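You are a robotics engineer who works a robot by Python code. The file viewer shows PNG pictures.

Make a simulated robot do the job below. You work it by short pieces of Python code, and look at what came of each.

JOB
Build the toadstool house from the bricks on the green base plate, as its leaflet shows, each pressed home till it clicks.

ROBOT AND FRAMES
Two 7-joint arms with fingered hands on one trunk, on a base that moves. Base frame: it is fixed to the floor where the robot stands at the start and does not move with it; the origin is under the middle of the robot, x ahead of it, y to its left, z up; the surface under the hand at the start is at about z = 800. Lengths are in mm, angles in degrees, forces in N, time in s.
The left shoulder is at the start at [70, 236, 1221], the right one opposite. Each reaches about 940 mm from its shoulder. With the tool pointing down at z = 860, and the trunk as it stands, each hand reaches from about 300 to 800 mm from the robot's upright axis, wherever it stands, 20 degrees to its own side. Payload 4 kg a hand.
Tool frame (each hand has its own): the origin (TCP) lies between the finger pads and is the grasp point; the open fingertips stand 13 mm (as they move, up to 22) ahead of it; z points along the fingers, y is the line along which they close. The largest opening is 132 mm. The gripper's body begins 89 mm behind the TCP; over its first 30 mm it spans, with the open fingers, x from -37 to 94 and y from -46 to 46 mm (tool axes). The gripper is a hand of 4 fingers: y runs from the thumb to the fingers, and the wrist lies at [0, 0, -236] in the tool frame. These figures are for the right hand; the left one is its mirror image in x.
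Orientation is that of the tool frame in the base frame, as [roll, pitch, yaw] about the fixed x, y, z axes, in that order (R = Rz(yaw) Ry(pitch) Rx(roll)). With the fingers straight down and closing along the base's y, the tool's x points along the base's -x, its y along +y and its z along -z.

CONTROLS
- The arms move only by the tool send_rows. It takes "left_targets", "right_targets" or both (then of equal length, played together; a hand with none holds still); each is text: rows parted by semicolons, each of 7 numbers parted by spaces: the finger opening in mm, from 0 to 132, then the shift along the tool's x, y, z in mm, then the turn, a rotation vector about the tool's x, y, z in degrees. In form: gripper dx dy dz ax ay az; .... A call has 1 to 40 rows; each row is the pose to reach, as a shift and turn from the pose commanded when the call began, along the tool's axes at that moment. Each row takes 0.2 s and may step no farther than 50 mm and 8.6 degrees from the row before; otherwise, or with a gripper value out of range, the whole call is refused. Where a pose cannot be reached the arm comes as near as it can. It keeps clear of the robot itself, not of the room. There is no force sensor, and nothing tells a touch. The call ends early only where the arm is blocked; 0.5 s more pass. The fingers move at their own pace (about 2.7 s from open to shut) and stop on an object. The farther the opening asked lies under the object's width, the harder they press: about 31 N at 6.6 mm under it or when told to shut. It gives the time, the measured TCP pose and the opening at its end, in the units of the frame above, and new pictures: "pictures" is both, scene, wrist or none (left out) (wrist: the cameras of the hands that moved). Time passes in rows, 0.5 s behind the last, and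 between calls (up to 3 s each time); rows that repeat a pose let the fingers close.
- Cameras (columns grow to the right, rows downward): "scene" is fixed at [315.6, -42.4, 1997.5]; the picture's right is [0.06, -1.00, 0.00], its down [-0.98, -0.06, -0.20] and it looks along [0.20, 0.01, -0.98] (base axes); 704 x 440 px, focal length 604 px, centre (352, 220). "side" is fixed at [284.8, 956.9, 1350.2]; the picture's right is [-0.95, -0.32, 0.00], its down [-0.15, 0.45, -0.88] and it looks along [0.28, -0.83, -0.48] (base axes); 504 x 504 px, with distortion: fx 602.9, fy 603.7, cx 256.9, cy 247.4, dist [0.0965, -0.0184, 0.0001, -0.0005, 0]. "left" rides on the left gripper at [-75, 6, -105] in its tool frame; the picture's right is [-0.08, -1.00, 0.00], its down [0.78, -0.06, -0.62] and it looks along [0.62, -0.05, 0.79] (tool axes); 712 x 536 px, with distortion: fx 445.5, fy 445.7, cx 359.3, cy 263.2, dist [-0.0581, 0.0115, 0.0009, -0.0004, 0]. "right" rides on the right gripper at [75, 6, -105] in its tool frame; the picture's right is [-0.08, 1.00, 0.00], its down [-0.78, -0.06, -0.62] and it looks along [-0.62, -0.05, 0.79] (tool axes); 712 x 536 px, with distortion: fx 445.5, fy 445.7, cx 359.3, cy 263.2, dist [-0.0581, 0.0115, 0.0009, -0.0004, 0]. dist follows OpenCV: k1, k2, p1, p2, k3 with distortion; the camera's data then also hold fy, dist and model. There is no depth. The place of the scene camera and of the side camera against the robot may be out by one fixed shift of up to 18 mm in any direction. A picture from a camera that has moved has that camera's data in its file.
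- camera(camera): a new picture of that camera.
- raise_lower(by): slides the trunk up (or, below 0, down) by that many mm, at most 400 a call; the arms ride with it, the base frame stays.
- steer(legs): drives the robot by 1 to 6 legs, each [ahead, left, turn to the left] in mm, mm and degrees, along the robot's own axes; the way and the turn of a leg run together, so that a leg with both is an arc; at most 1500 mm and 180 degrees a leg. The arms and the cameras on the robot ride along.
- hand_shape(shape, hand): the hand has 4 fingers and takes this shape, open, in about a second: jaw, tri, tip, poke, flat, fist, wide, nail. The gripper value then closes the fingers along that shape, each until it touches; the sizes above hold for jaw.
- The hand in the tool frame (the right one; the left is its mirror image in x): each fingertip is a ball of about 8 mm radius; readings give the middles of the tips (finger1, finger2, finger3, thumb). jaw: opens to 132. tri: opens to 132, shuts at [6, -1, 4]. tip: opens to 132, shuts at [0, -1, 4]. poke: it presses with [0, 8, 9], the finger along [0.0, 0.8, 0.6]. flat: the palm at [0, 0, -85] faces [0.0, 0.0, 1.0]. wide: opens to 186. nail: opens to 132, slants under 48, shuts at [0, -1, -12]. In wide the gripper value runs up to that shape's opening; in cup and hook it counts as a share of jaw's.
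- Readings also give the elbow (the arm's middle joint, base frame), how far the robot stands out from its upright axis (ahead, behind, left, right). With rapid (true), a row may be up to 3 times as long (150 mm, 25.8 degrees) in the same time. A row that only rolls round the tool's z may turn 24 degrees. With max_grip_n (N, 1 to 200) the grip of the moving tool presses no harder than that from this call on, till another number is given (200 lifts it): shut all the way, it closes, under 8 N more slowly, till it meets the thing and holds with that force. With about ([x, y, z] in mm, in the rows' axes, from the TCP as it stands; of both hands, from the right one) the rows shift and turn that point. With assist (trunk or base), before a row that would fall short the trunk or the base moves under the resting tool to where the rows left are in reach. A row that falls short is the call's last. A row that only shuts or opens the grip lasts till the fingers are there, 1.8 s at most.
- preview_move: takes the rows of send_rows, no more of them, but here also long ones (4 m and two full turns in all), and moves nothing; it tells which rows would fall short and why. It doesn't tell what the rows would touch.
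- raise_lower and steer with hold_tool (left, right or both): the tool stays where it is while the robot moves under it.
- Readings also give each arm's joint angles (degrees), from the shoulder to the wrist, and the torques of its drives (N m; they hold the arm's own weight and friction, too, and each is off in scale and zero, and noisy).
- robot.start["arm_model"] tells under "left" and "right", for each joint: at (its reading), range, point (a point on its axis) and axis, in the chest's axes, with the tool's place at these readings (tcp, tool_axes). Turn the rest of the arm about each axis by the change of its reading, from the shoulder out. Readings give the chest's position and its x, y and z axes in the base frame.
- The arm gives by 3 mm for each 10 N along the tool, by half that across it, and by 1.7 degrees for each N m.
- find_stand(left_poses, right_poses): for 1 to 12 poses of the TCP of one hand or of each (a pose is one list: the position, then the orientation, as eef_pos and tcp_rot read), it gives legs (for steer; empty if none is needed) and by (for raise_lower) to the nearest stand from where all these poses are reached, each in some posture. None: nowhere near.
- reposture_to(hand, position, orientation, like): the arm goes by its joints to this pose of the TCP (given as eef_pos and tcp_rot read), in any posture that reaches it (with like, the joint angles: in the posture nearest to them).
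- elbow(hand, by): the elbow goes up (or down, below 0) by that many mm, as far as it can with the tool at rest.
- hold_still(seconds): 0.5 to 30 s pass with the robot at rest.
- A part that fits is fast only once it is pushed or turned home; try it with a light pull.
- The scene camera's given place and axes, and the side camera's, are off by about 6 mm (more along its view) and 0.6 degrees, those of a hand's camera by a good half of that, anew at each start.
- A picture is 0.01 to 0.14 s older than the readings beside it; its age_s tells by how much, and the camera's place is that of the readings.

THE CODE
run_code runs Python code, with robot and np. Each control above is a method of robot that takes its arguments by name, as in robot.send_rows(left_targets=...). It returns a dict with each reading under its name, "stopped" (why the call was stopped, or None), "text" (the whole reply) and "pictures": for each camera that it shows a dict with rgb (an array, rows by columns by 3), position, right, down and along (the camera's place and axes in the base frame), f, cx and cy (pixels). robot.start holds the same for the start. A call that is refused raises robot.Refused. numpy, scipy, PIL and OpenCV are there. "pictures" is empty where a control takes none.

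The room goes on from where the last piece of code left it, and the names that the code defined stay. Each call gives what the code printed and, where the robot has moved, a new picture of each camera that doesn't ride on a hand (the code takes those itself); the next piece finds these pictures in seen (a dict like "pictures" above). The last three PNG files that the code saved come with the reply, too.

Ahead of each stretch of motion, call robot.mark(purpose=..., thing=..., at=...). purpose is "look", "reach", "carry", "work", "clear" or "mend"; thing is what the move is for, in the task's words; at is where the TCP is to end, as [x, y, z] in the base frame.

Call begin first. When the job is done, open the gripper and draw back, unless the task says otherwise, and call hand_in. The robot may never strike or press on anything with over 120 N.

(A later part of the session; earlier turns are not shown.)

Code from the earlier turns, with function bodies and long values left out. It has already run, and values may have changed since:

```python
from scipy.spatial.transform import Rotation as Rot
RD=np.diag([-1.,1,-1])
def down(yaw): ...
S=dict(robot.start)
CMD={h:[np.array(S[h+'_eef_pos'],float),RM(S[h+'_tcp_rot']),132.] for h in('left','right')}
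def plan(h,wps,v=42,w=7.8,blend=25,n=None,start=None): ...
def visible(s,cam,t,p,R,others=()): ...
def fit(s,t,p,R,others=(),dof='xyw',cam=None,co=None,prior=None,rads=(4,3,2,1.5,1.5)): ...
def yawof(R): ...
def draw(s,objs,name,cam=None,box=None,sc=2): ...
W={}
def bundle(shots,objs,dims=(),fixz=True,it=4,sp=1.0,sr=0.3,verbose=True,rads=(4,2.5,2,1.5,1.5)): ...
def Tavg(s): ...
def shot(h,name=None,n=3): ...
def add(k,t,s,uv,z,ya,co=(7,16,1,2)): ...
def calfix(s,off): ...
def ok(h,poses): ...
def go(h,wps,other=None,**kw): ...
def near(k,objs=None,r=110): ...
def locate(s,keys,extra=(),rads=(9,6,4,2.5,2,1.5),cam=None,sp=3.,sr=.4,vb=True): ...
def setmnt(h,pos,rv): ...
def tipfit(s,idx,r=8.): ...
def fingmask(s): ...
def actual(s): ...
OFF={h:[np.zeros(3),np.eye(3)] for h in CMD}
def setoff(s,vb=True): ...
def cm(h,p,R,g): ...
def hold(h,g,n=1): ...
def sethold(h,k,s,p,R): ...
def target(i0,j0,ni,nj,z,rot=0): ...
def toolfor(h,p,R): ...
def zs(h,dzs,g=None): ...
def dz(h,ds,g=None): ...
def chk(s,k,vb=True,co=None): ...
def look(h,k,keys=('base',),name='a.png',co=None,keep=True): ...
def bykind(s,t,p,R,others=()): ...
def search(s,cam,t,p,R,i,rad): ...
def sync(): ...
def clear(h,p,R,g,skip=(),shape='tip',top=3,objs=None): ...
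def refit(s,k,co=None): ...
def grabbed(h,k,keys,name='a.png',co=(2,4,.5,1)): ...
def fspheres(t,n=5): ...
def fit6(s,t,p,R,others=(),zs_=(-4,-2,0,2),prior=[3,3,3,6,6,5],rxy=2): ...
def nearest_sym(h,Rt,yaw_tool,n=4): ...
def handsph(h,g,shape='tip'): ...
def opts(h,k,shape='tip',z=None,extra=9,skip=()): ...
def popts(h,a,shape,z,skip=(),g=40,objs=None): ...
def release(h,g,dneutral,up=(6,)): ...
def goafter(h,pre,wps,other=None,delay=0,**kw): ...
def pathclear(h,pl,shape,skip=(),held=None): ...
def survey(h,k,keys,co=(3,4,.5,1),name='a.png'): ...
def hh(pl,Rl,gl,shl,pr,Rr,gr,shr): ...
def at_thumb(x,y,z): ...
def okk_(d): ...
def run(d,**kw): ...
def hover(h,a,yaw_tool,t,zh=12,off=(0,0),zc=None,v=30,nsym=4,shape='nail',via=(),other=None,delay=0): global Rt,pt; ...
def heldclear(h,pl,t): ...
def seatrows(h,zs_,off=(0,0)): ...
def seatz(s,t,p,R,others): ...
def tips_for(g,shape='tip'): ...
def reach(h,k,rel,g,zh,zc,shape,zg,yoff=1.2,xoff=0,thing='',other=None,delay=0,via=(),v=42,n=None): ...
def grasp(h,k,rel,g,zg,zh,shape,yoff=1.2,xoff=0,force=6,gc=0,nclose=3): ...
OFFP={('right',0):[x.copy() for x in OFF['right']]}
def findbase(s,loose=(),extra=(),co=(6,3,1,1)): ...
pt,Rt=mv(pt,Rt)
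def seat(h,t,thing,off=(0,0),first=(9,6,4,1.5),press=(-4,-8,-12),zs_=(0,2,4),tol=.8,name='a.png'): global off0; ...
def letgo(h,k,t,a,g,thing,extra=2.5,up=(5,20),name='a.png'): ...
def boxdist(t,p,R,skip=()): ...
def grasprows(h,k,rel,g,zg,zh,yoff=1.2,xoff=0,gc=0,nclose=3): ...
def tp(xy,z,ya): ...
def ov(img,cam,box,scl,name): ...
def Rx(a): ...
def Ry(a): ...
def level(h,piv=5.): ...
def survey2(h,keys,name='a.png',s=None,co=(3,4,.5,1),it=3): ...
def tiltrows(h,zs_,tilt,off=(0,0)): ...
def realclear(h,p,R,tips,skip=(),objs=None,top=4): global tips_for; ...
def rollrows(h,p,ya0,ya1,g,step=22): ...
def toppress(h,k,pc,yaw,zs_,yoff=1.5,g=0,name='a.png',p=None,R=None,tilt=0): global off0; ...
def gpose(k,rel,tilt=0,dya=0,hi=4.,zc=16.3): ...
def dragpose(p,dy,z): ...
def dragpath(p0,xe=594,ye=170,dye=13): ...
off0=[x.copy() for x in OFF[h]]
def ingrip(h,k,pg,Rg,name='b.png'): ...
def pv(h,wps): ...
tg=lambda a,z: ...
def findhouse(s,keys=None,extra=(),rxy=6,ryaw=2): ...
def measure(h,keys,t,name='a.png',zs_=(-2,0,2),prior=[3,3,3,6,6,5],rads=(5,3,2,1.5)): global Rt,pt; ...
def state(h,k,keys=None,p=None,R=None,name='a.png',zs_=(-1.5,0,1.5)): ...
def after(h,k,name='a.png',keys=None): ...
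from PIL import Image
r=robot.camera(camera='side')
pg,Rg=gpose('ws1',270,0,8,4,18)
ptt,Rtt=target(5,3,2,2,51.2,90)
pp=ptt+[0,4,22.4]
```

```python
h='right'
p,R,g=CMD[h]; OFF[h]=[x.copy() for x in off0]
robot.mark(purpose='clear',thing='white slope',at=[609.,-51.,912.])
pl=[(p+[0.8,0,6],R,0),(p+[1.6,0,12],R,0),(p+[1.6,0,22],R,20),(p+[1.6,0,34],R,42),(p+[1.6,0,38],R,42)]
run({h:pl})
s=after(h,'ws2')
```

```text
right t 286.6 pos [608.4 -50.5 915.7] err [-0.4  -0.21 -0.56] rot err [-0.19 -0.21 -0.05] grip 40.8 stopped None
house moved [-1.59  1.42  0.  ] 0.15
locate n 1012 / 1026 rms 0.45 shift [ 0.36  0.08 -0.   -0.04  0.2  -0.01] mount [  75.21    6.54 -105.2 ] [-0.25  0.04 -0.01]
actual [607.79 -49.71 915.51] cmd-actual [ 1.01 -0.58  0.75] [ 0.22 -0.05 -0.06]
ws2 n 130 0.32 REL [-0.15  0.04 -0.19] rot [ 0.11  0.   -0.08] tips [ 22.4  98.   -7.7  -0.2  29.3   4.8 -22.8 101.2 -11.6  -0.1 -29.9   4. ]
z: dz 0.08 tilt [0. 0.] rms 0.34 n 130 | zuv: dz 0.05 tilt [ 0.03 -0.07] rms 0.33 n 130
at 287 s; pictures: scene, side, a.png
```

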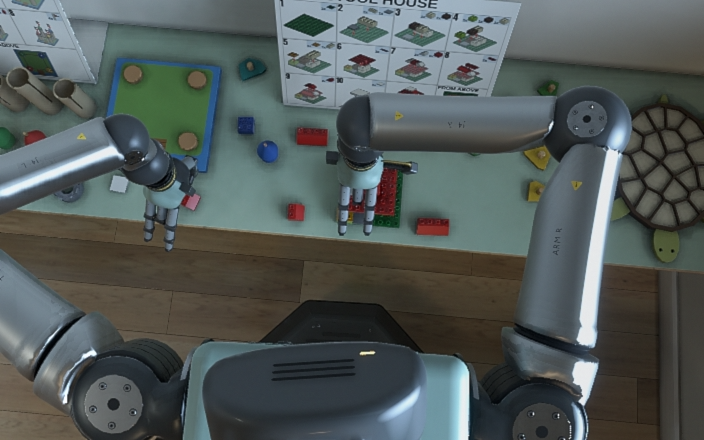

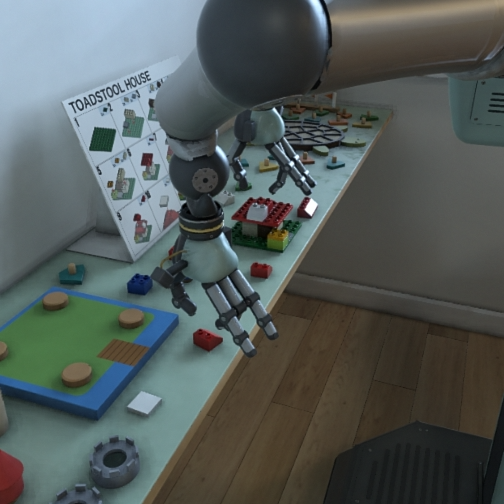

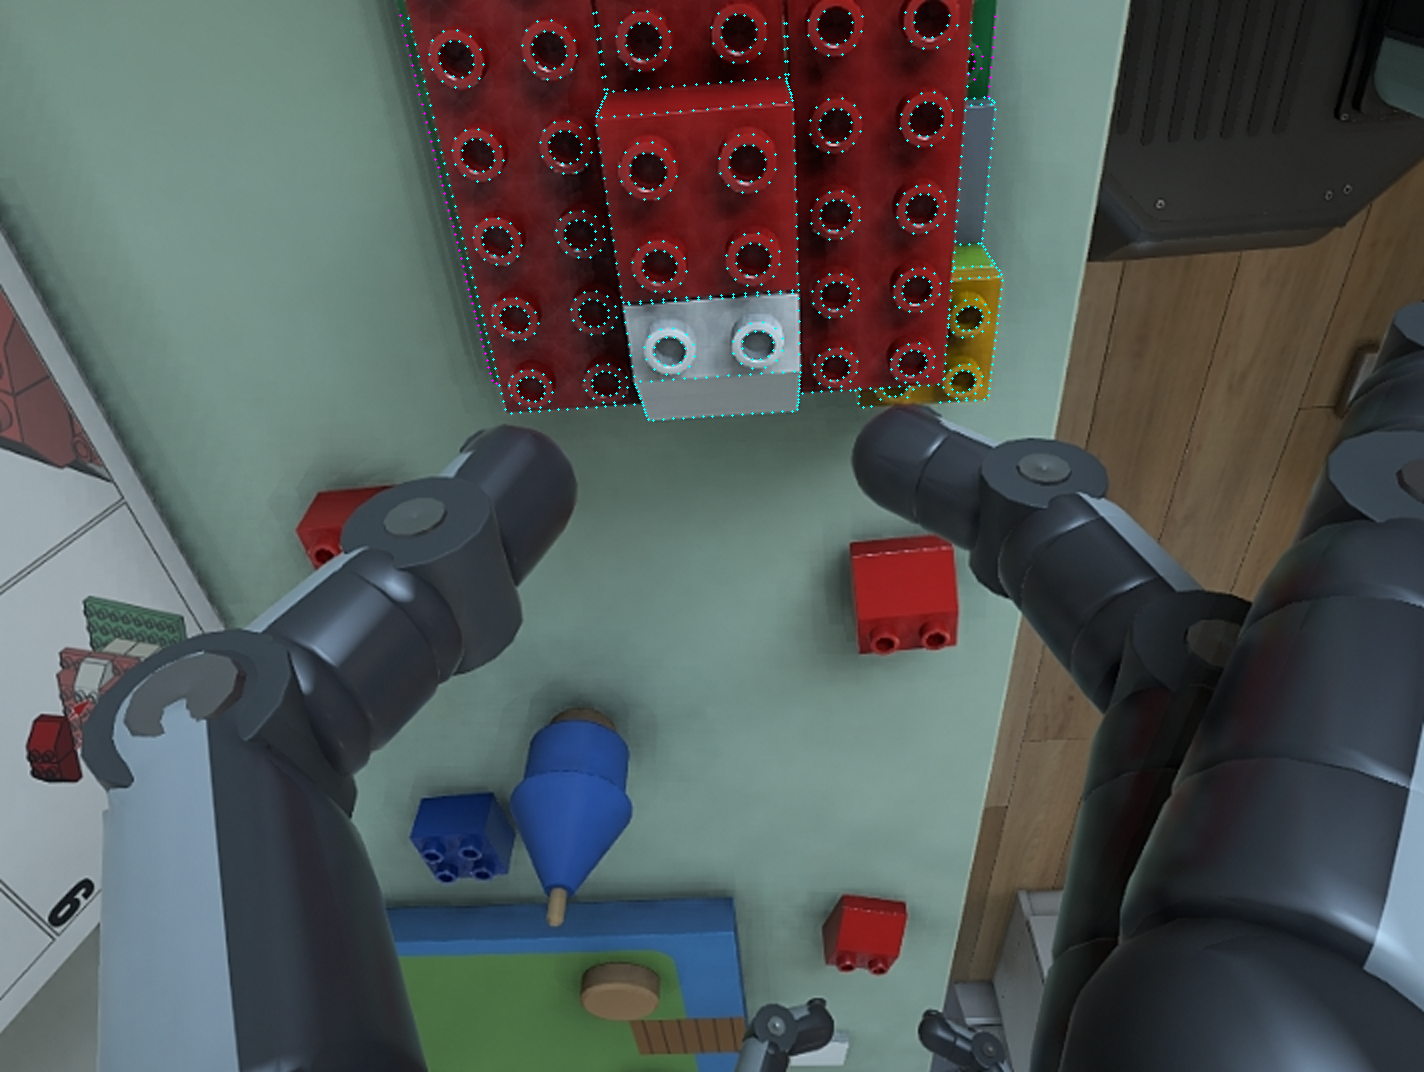

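```python
for dya in (8,10,12):
    pg,Rg=gpose('ws1',270,0,dya,4,18)
    print(dya,min(clear('right',pg+[0,0,z],Rg,42,skip=['ws1'],shape='tip')[0] for z in range(0,40,4)),clear('right',pg,Rg,42,skip=['ws1'],shape='tip'))
pg,Rg=gpose('ws1',270,0,9,4,18)
OFF[h]=[np.array([-1.2,0.5,0.]),OFFP[('right',90)][1].copy()]
robot.mark(purpose='reach',thing='second white slope',at=[float(v) for v in pg])
pl=plan(h,[cm(h,np.r_[pg[:2]+[-14,8],914],Rg,42),cm(h,np.r_[pg[:2],895],Rg,42),cm(h,np.r_[pg[:2],868],Rg,42)],v=42,blend=25)
pathclear(h,pl,'tip')
run({h:pl},max_grip_n=200)
s=survey2(h,['ws1'])
```

```text
8 (4.5, 'p3', 'f3') [(4.5, 'p3', 'f3'), (7.9, 'base', 'f3'), (9.7, 'leaflet', 'th')]
10 (7.7, 'p3', 'f3') [(7.7, 'p3', 'f3'), (8.8, 'base', 'f3'), (9.1, 'leaflet', 'th')]
12 (8.6, 'leaflet', 'th') [(8.6, 'leaflet', 'th'), (9.7, 'base', 'f3'), (11.0, 'p3', 'f3')]
path clearance (18.5, 'p3', 'f3', array([ 731., -195.,  868.]))
right t 288.6 pos [ 730.5 -194.7  868.2] err [-0.02  0.01  0.2 ] rot err [ 0.03 -0.2  -0.13] grip 40.9 stopped None
locate n 161 / 162 rms 0.41 shift [ 0.05 -0.01  0.02 -0.    0.03 -0.  ] mount [  75.55    6.77 -105.77] [-0.13  0.04 -0.  ]
actual [ 730.12 -195.24  868.65] cmd-actual [ 0.4   0.53 -0.65] [0.04 0.08 0.08]
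ws1 [ 734.7 -190.3  800. ] 151.3 moved [0.15 1.75]
at 289 s; pictures: scene, side, a.png
```

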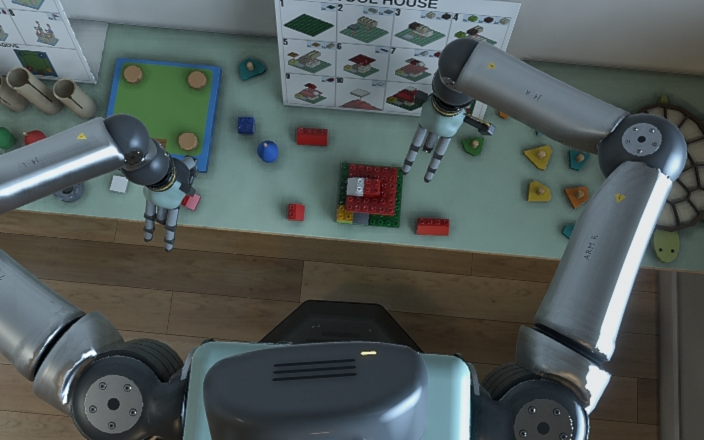

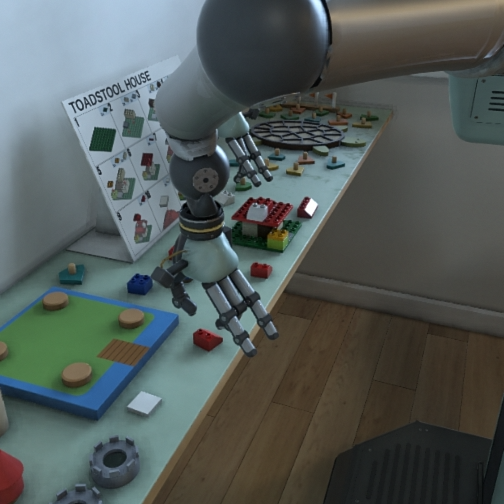

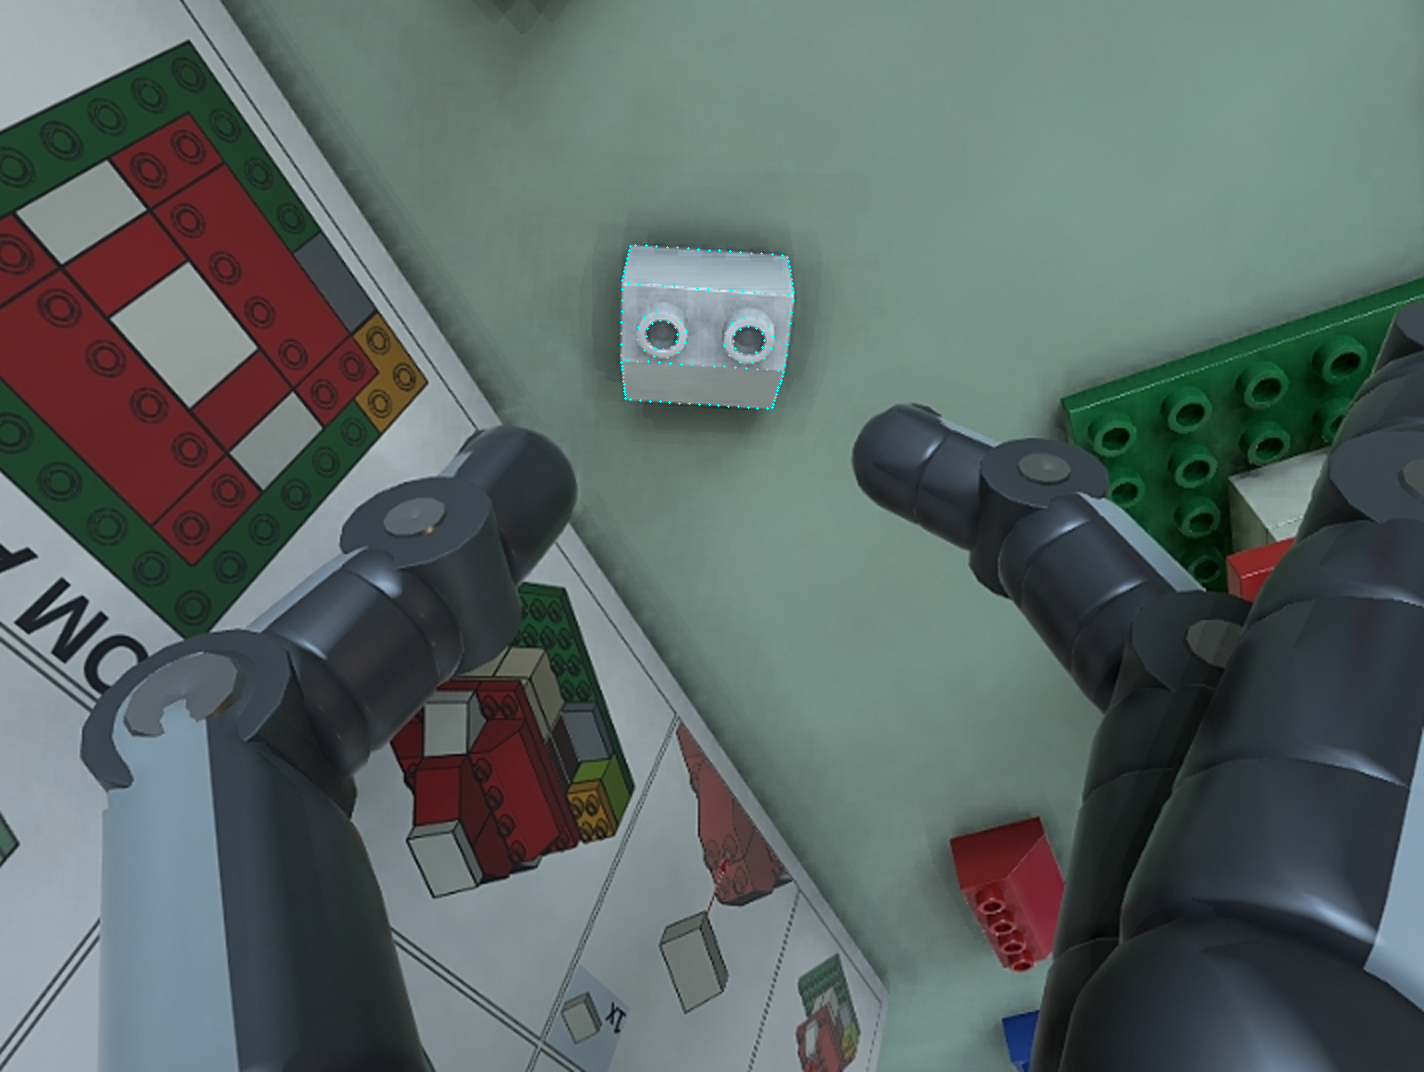

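```python
pg,Rg=gpose('ws1',270,0,8,5.5,17.6)
print(pg,min(clear('right',pg+[0,0,z],Rg,42,skip=['ws1'],shape='tip')[0] for z in range(0,40,4)),clear('right',pg,Rg,42,skip=['ws1'],shape='tip'))
robot.mark(purpose='reach',thing='second white slope',at=[float(v) for v in pg])
pl=[cm(h,pg+[0,0,zz],Rg,42) for zz in (36,22,10,2,0)]
pl+=[(pl[-1][0],pl[-1][1],19)]*3
run({h:pl},max_grip_n=200)
s=ingrip(h,'ws1',pg,Rg)
```

```text
[ 731.15 -194.76  822.  ] (4.2, 'p3', 'f3') [(4.2, 'p3', 'f3'), (7.6, 'base', 'f3'), (10.1, 'leaflet', 'th')]
right t 291.6 pos [ 731.8 -194.1  820.8] err [ 0.25  0.13 -0.55] rot err [-0.3  -0.2   0.26] grip 27.9 stopped None
113 0.4 [ 733.04 -189.6   799.69]
in hand [-4.68  0.05 20.73] tilt/yaw [-0.    1.53 84.24]
[ 22.3  86.2   0.2  -0.2  21.    3.4 -23.2  86.5   0.6  -0.1 -20.9   2.4]
at 292 s; pictures: scene, side, b.png
```

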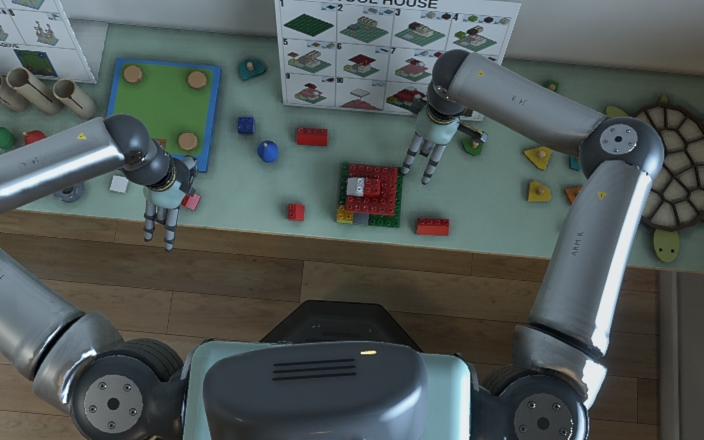

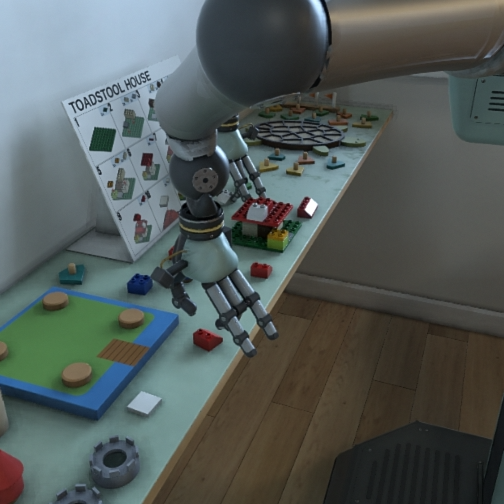

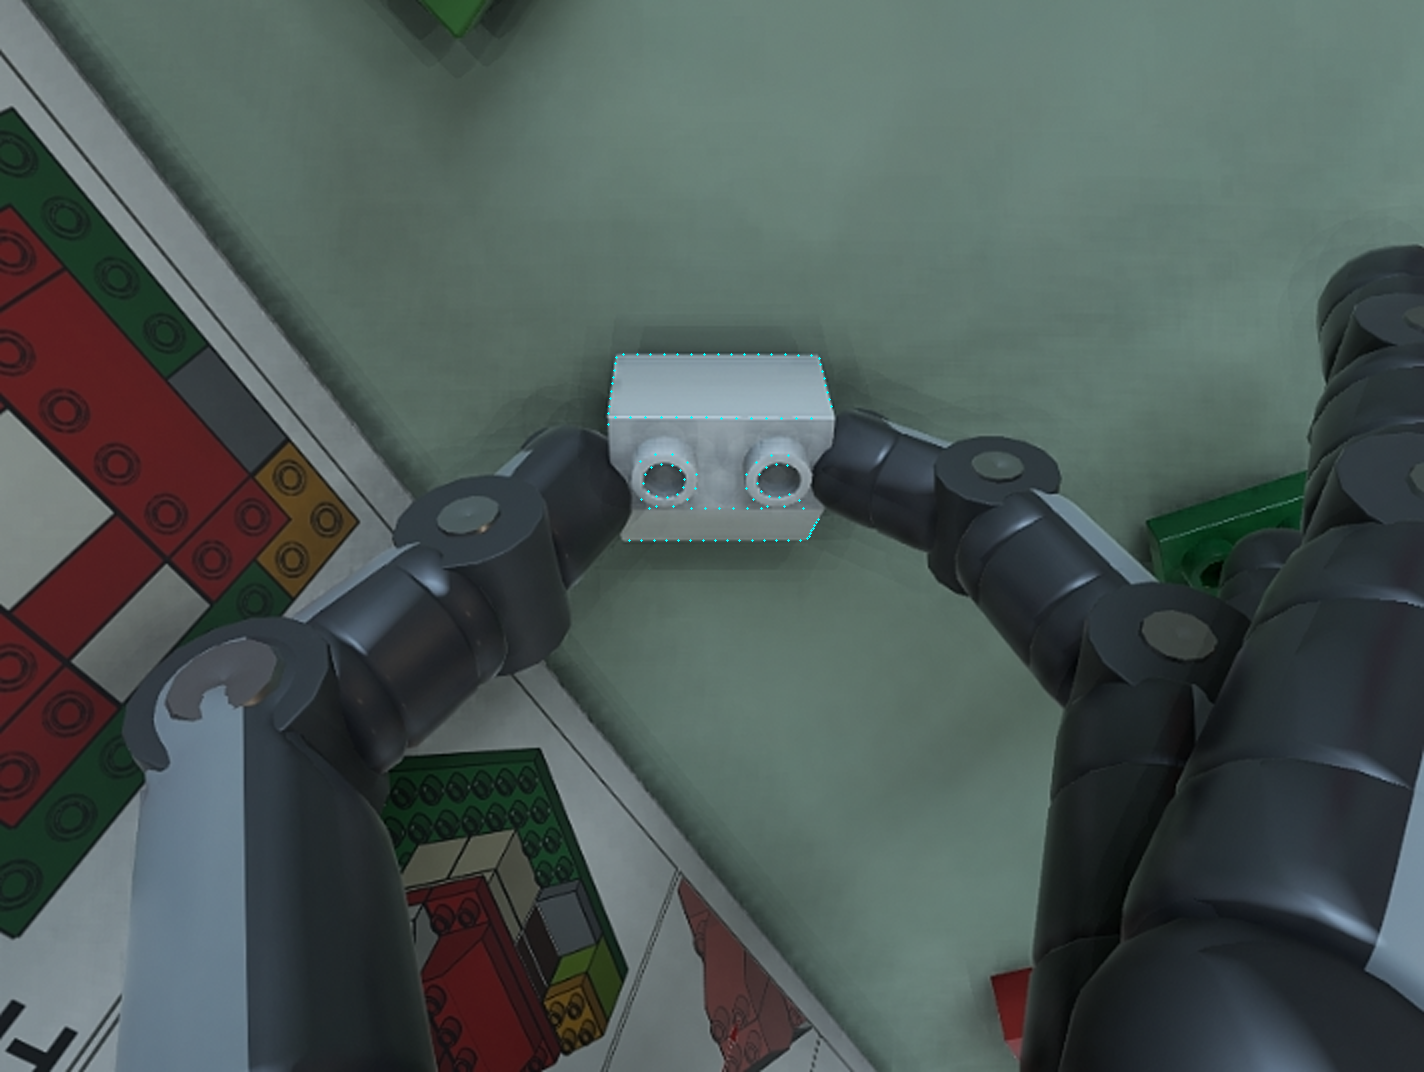

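```python
W.pop('ws1')
a=(5,3,2,2,51.2,90)
OFF[h]=[np.array([0.3,0.3,0.]),np.eye(3)]
pl=hover(h,a,-86,'s22',zh=12,off=(4.5,0),zc=906,nsym=1,shape='tip',v=36)
print(len(pl),[round(yawof(R@RD)) for p,R,g in pl])
robot.mark(purpose='carry',thing='second white slope',at=[float(v) for v in toolfor(h,pt,Rt)[0]])
okk_({h:pl})
```

```text
hover [ 604.94 -107.54  883.91] [  1.12  -1.27 -85.83]
path clearance (4.2, 'p3', 'f3', array([ 732., -194.,  840.]))
held clearance (4.9, 'r22', array([ 605., -108.,  884.]))
25 [69, 69, 68, 61, 53, 46, 38, 31, 23, 16, 8, 1, -7, -14, -22, -29, -37, -45, -52, -60, -67, -75, -82, -86, -86]
at 292 s; pictures: scene, side
```

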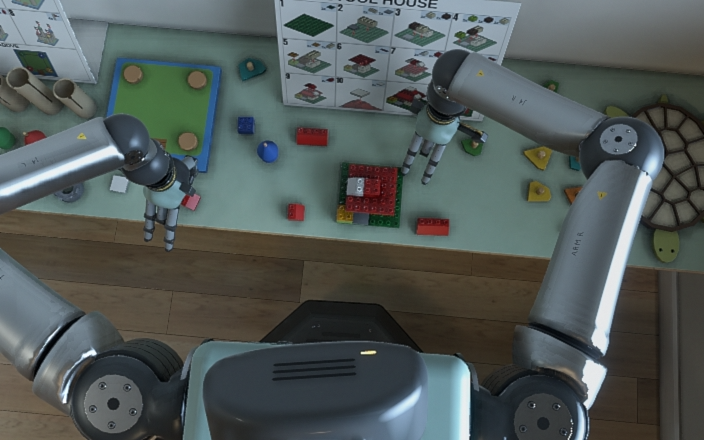

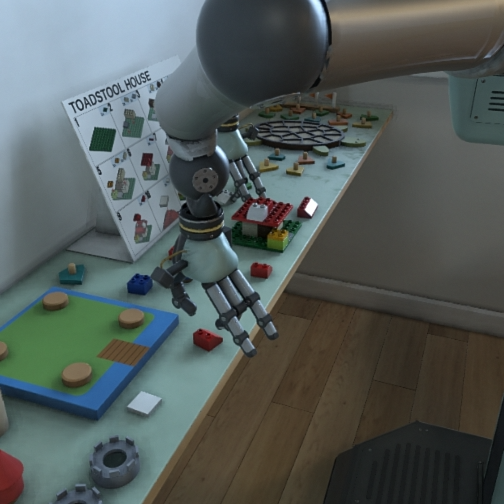

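```python
run({h:pl})
print(S['right_joint angles'])
s,p2,R2=measure(h,None,'s22')
```

```text
right t 297.1 pos [ 605.5 -107.   884.2] err [0.26 0.24 0.29] rot err [-0.16  0.12  0.24] grip 27.9 stopped None
[87.6, 24.7, -99.0, 111.7, -81.5, -7.4, 172.3]
locate n 731 / 760 rms 0.50 shift [-0.72  0.8  -0.59  0.02 -0.16 -0.09] mount [  76.16    6.23 -104.63] [-0.21  0.    0.07]
actual [ 604.22 -106.39  883.22] cmd-actual [ 1.03 -0.85  0.69] [ 0.12  0.1  -0.25]
fit 102 / 103 0.42
in hand [-4.27 -0.06 20.25] tilt/yaw [ 0.16  1.67 84.38]
REL target [ 3.02 -0.87 11.8 ] rot [-0.03  0.04  0.39] tips [ 22.7  81.2   3.   -0.2  21.    3.4 -23.   84.6   1.8  -0.1 -20.9   2.4]
at 297 s; pictures: scene, side, a.png
```

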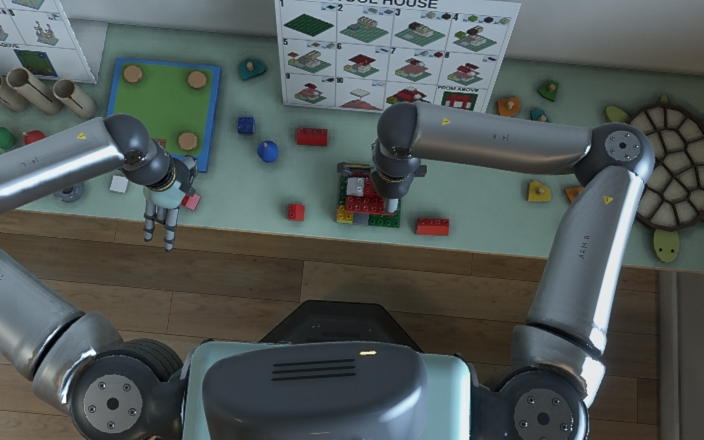

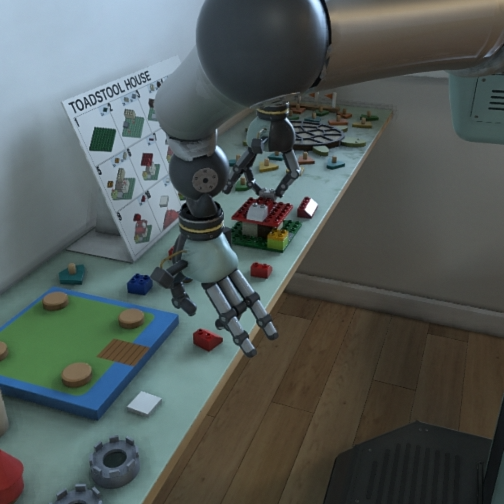

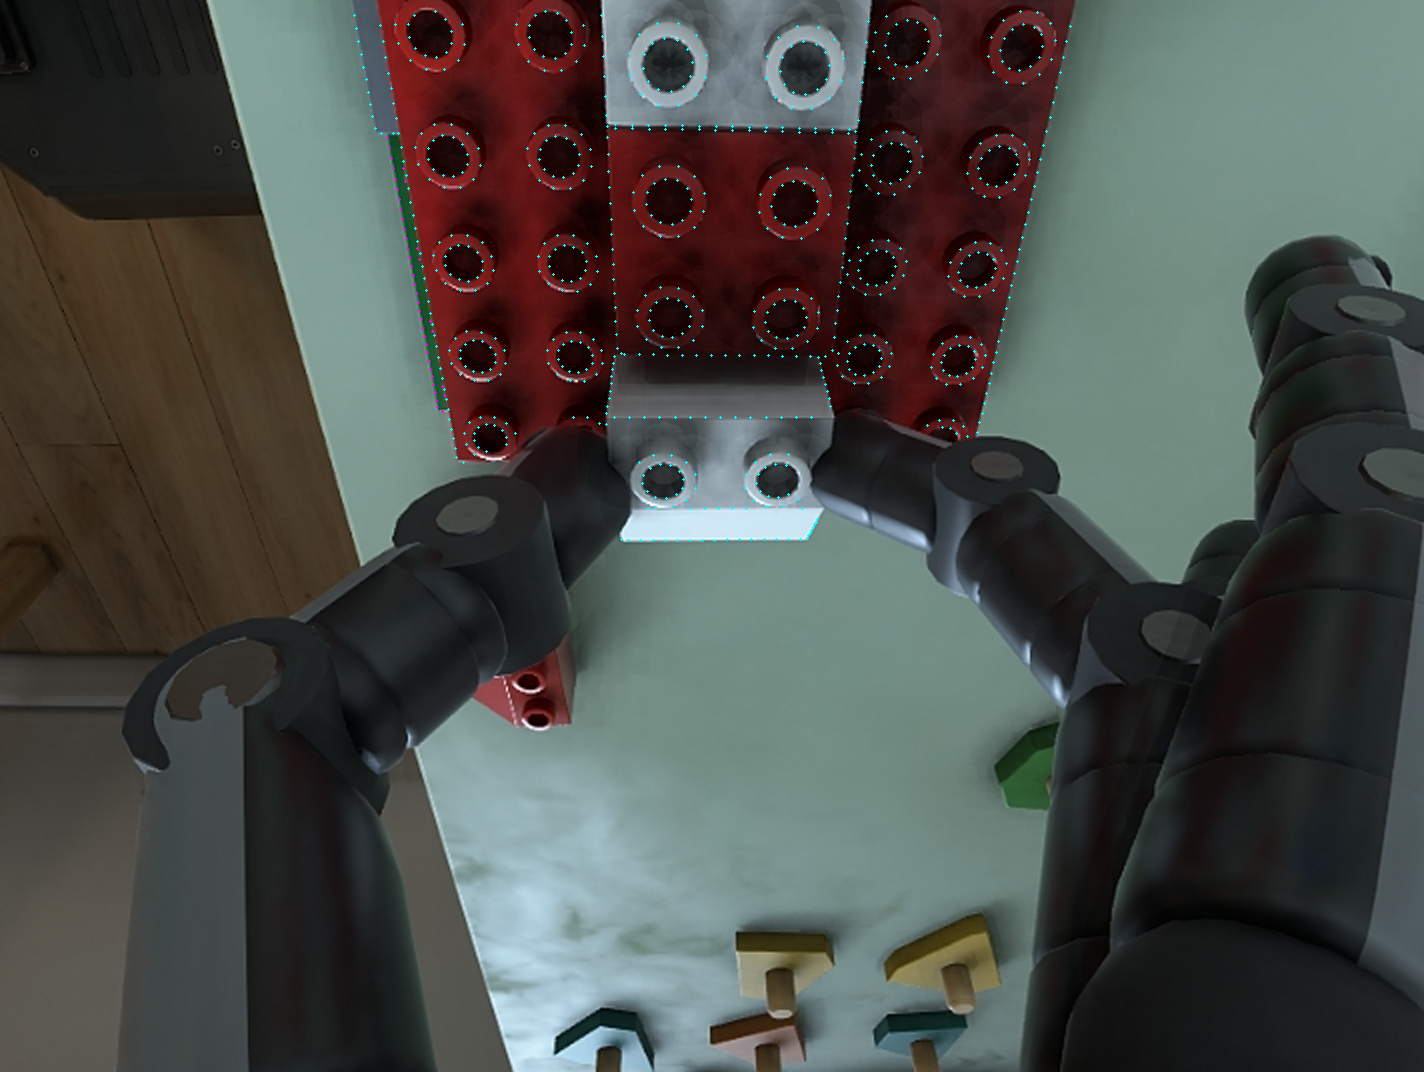

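```python
s,p2,R2=seat(h,'s22','second white slope',off=(0.1,0),first=(9,6.5,5.2,3.8,1.5))
```

```text
right t 298.3 pos [ 606.4 -105.6  874.8] err [ 0.19 -1.28  1.2 ] rot err [-0.21  0.04  0.13] grip 27.9 stopped None
locate n 695 / 743 rms 0.52 shift [-0.67  1.44 -0.78 -0.   -0.11 -0.06] mount [  76.79    6.32 -104.44] [-0.15 -0.01  0.04]
actual [ 605.14 -103.53  874.31] cmd-actual [ 1.08 -0.8  -0.7 ] [ 0.18  0.06 -0.12]
fit 88 / 90 0.41
in hand [-4.13 -0.1  19.81] tilt/yaw [-0.09  1.85 84.53]
REL target [ 0.04 -0.14  3.33] rot [-0.21 -0.31  0.02] tips [ 22.7  81.2   3.   -0.2  21.    3.4 -23.   83.8   0.2  -0.1 -20.9   2.4]
force 5
right t 299.1 pos [ 607.  -103.9  869.4] err [0.79 0.42 7.8 ] rot err [-0.09 -0.25  0.13] grip 28.5 stopped None
locate n 684 / 721 rms 0.53 shift [-1.02  1.28 -0.22 -0.09 -0.09 -0.09] mount [  76.65    5.96 -105.01] [-0.14 -0.1   0.07]
actual [ 605.09 -103.61  869.62] cmd-actual [ 1.13 -0.71 -8.02] [ 0.18  0.29 -0.1 ]
fit 87 / 88 0.42
in hand [-4.74 -0.01 19.36] tilt/yaw [ 0.15  1.76 84.5 ]
REL target [ 0.72  0.02 -0.9 ] rot [ 0.1  -0.06 -0.03] tips [ 22.7  81.2   3.   -0.2  21.    3.4 -23.9  85.4   1.2  -0.1 -20.9   2.4]
force 29
z: dz 0.02 tilt [0. 0.] rms 0.48 n 84 | zuv: dz -0.07 tilt [0.14 0.28] rms 0.44 n 82
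at 299 s; pictures: scene, side, a.png
```

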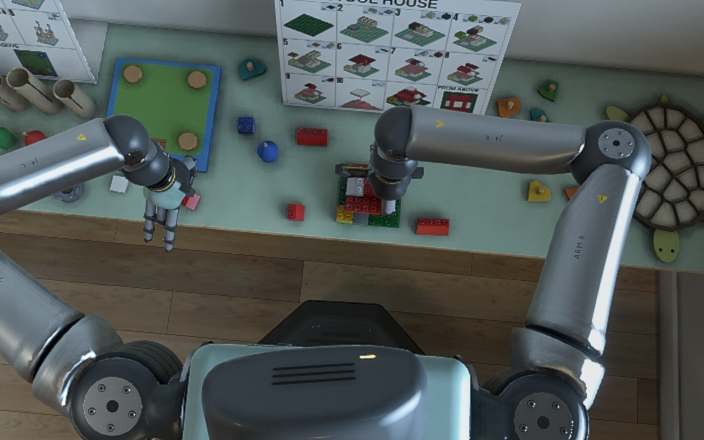

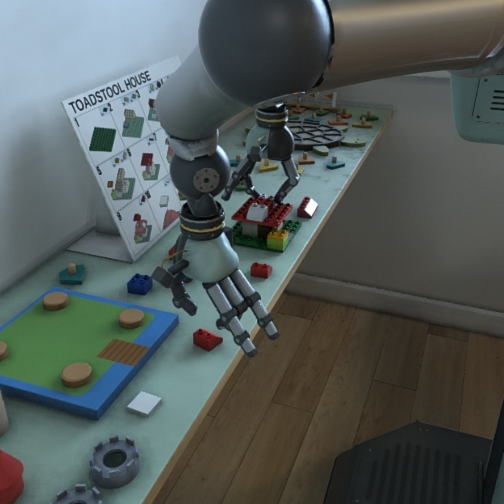

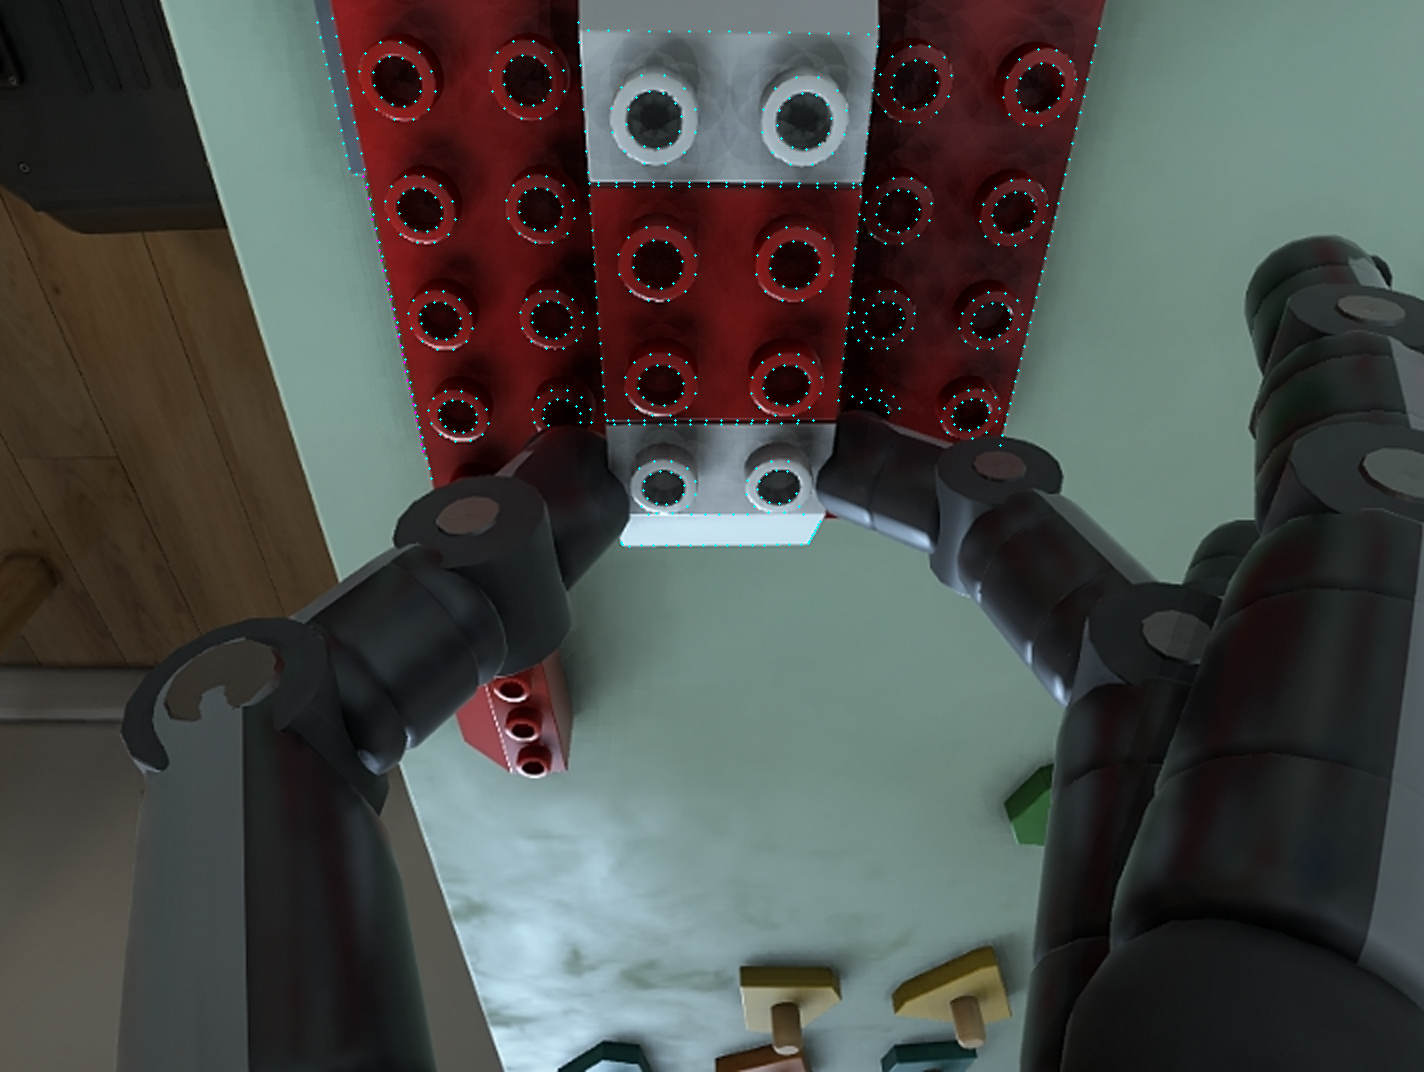

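```python
s=letgo(h,'ws1','s22',a,44,'second white slope',extra=1.5,up=(8,26,36))
```

```text
right t 301.9 pos [ 609.2 -105.1  907. ] err [ 2.99 -0.78 -0.81] rot err [-0.22  0.14  0.13] grip 44.6 stopped None
locate n 878 / 899 rms 0.47 shift [-0.97  1.61  0.1  -0.01 -0.22 -0.27] mount [  76.97    6.05 -105.33] [-0.27 -0.03  0.25]
actual [ 607.36 -103.84  907.26] cmd-actual [-1.15 -0.48  0.55] [0.22 0.09 0.06]
ws1 n 131 0.34 REL [ 0.37 -0.04 -0.72] rot [-0.06 -0.01  0.09] tips [ 23.6 102.  -11.9  -0.1  29.6   5.1 -22.5 101.6 -11.8  -0.1 -31.1   3.1]
z: dz -0.09 tilt [0. 0.] rms 0.36 n 131 | zuv: dz -0.17 tilt [0.09 0.2 ] rms 0.36 n 131
at 302 s; pictures: scene, side, a.png
```

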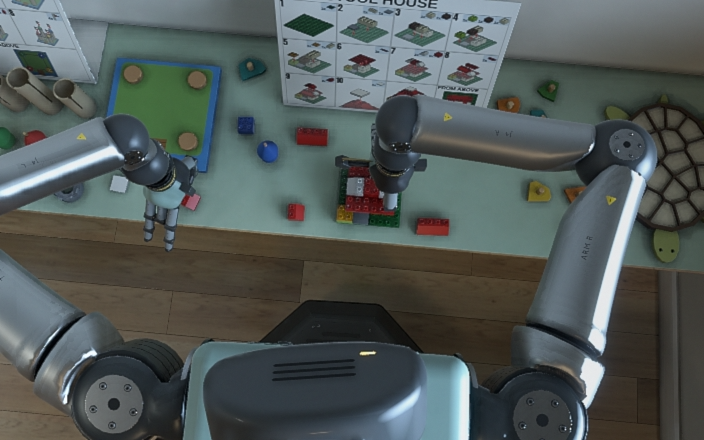

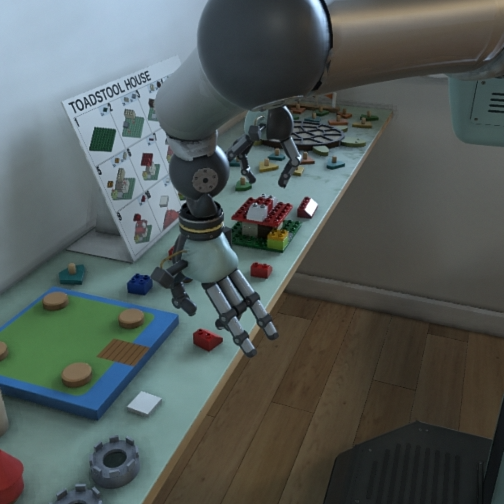

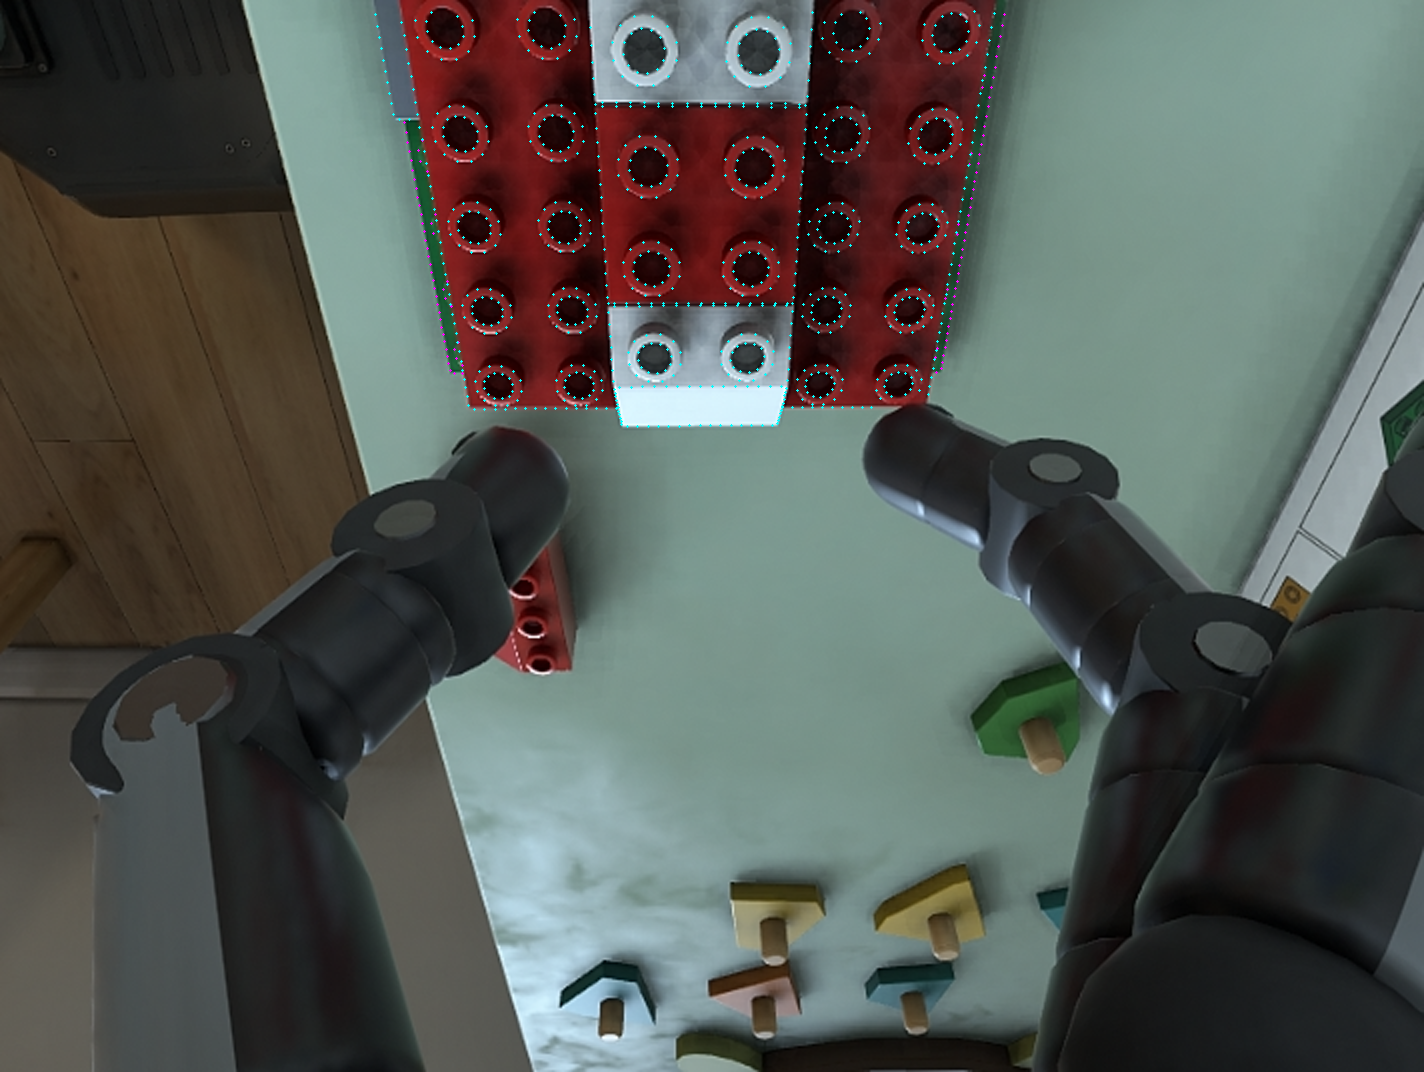

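```python
pg,Rg=gpose('rs4b',270,0,0,4.5,17.6)
print(pg,yawof(Rg@RD),[clear('right',pg+[0,0,z],Rg,74,skip=['rs4b'],shape='tip')[0] for z in range(0,50,8)])
p0=CMD[h][0]-OFF[h][0]
OFF[h]=[x.copy() for x in OFFP[('right',177)]]
ph=np.r_[pg[:2],866]
wps=[cm(h,p0+(np.r_[pg[:2],907]-p0)*.4+[0,0,4],down(4),60),cm(h,p0+(np.r_[pg[:2],907]-p0)*.8+[0,0,0],down(94),74),cm(h,np.r_[pg[:2],890],down(160),74),cm(h,ph,Rg,74)]
pl=plan(h,wps,v=42,w=8.3,blend=25); print(len(pl)); pathclear(h,pl,'tip')
okk_({h:pl})
```

```text
[ 552.01 -205.03  822.  ] -178.72658717947587 [(14.6, 'base', 'th'), (17.6, 'p2', 'th'), (20.2, 'p2', 'th'), (22.9, 'p2', 'th'), (25.6, 'p2', 'th'), (28.1, 'p2', 'th'), (30.8, 'p2', 'th')]
34
path clearance (22.2, 'ws1', 'f2', array([ 595., -125.,  910.]))
Traceback (most recent call last):
  File "code177", line 8, in <module>
    okk_({h:pl})
    ~~~~^^^^^^^^
  File "code62", line 5, in okk_
    if 'fall short' in t: raise Exception(t)
                          ^^^^^^^^^^^^^^^^^^
Exception: right hand would fall short: row 23, 24, 25, 26, 27, 28, 29, 30, 31, 32, 33, 34 (row 23: joint 5, 7 at its end (1 is at the shoulder); short by 2.0 mm and 176.0 degrees; another posture of the arm reaches the last pose; with assist the robot looks for a place from which the rows are in reach)
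right fingertips at the last pose, as now bent (base frame): [[577.0, -308.0, 877.0], [552.0, -236.0, 861.0], [531.0, -308.0, 878.0], [551.0, -175.0, 863.0]]
at 302 s; pictures: scene, side
```

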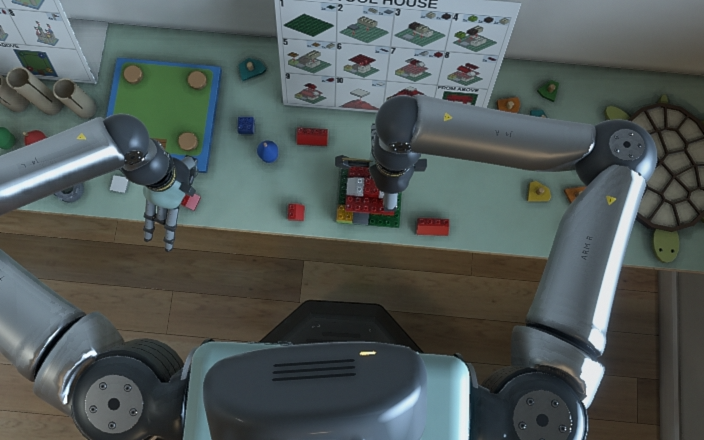

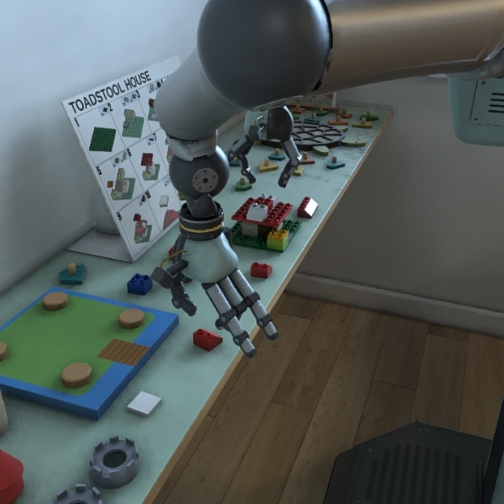

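```python
def rows_txt(h,poses):
    p0,R0,_=CMD[h]; out=[]; prev=np.zeros(3)
    for p,R,g in poses:
        d=R0.T@(p-p0); a=Rot.from_matrix(R0.T@R).as_rotvec(degrees=True); n=np.linalg.norm(a)
        if n>1:
            b=a*(1-360/n)
            if np.linalg.norm(b-prev)<np.linalg.norm(a-prev): a=b
        prev=a
        out.append(' '.join('%.3f'%v for v in [g,*d,*a]))
    return '; '.join(out)
print(rows_txt(h,pl).split(';')[19:26])
print(robot.preview_move(right_targets=rows_txt(h,pl))['text'][:400])
```

```text
[' 70.884 -69.736 -43.417 -1.167 -0.627 2.573 -160.035', ' 72.158 -73.279 -45.680 -0.843 -0.842 2.624 -168.227', ' 73.433 -76.811 -47.937 -0.502 -1.072 2.669 -176.418', ' 74.000 -79.732 -49.833 0.781 -1.319 2.706 -184.602', ' 74.000 -82.139 -51.425 2.859 -1.584 2.736 -192.781', ' 74.000 -84.545 -53.016 4.939 -1.870 2.756 -200.959', ' 74.000 -86.950 -54.608 7.018 -2.180 2.765 -209.137']
every row is in reach
right fingertips at the last pose, as now bent (base frame): [[577.0, -308.0, 877.0], [552.0, -236.0, 861.0], [531.0, -308.0, 878.0], [551.0, -175.0, 863.0]]
at 302 s; pictures: scene, side
```

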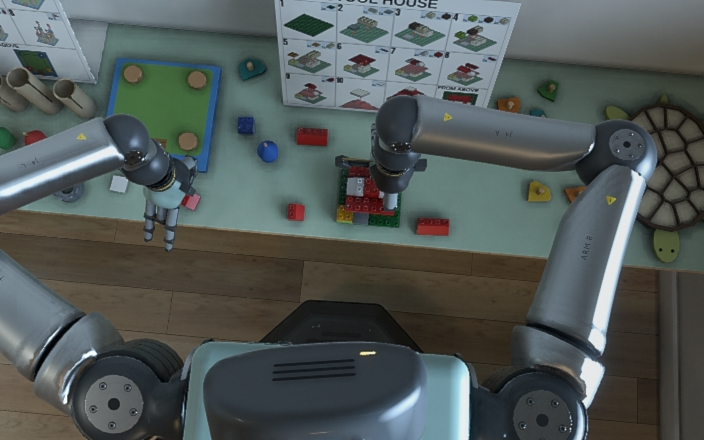

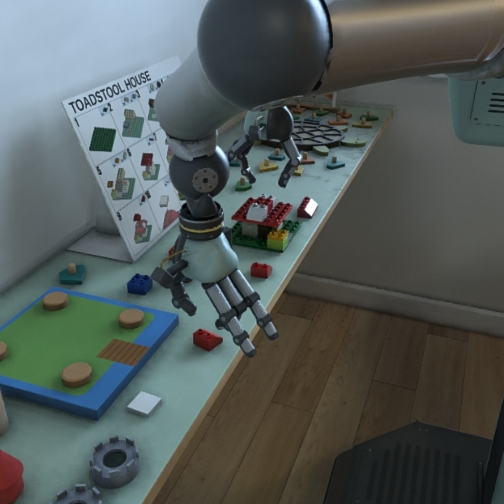

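```python
robot.mark(purpose='reach',thing='long red slope for the front',at=[float(v) for v in pg])
run({h:pl})
print(S['right_joint angles'])
s=survey2(h,['rs4b'])
```

```text
right t 309.0 pos [ 552.3 -204.9  865.1] err [ 0.84  1.11 -0.97] rot err [-0.15  0.12  0.16] grip 72.1 stopped None
[104.3, 37.1, -124.9, 127.4, -61.8, -6.0, -96.1]
locate n 252 / 274 rms 0.35 shift [-0.04  0.2   0.03 -0.06 -0.02  0.01] mount [  75.82    6.25 -106.71] [-0.32  0.07 -0.07]
actual [ 551.81 -204.91  866.01] cmd-actual [-0.35 -1.1   0.06] [ 0.46  0.02 -0.25]
rs4b [ 547.3 -205.   800. ] -88.5 moved [-0.21 -0.88]
at 309 s; pictures: scene, side, a.png
```

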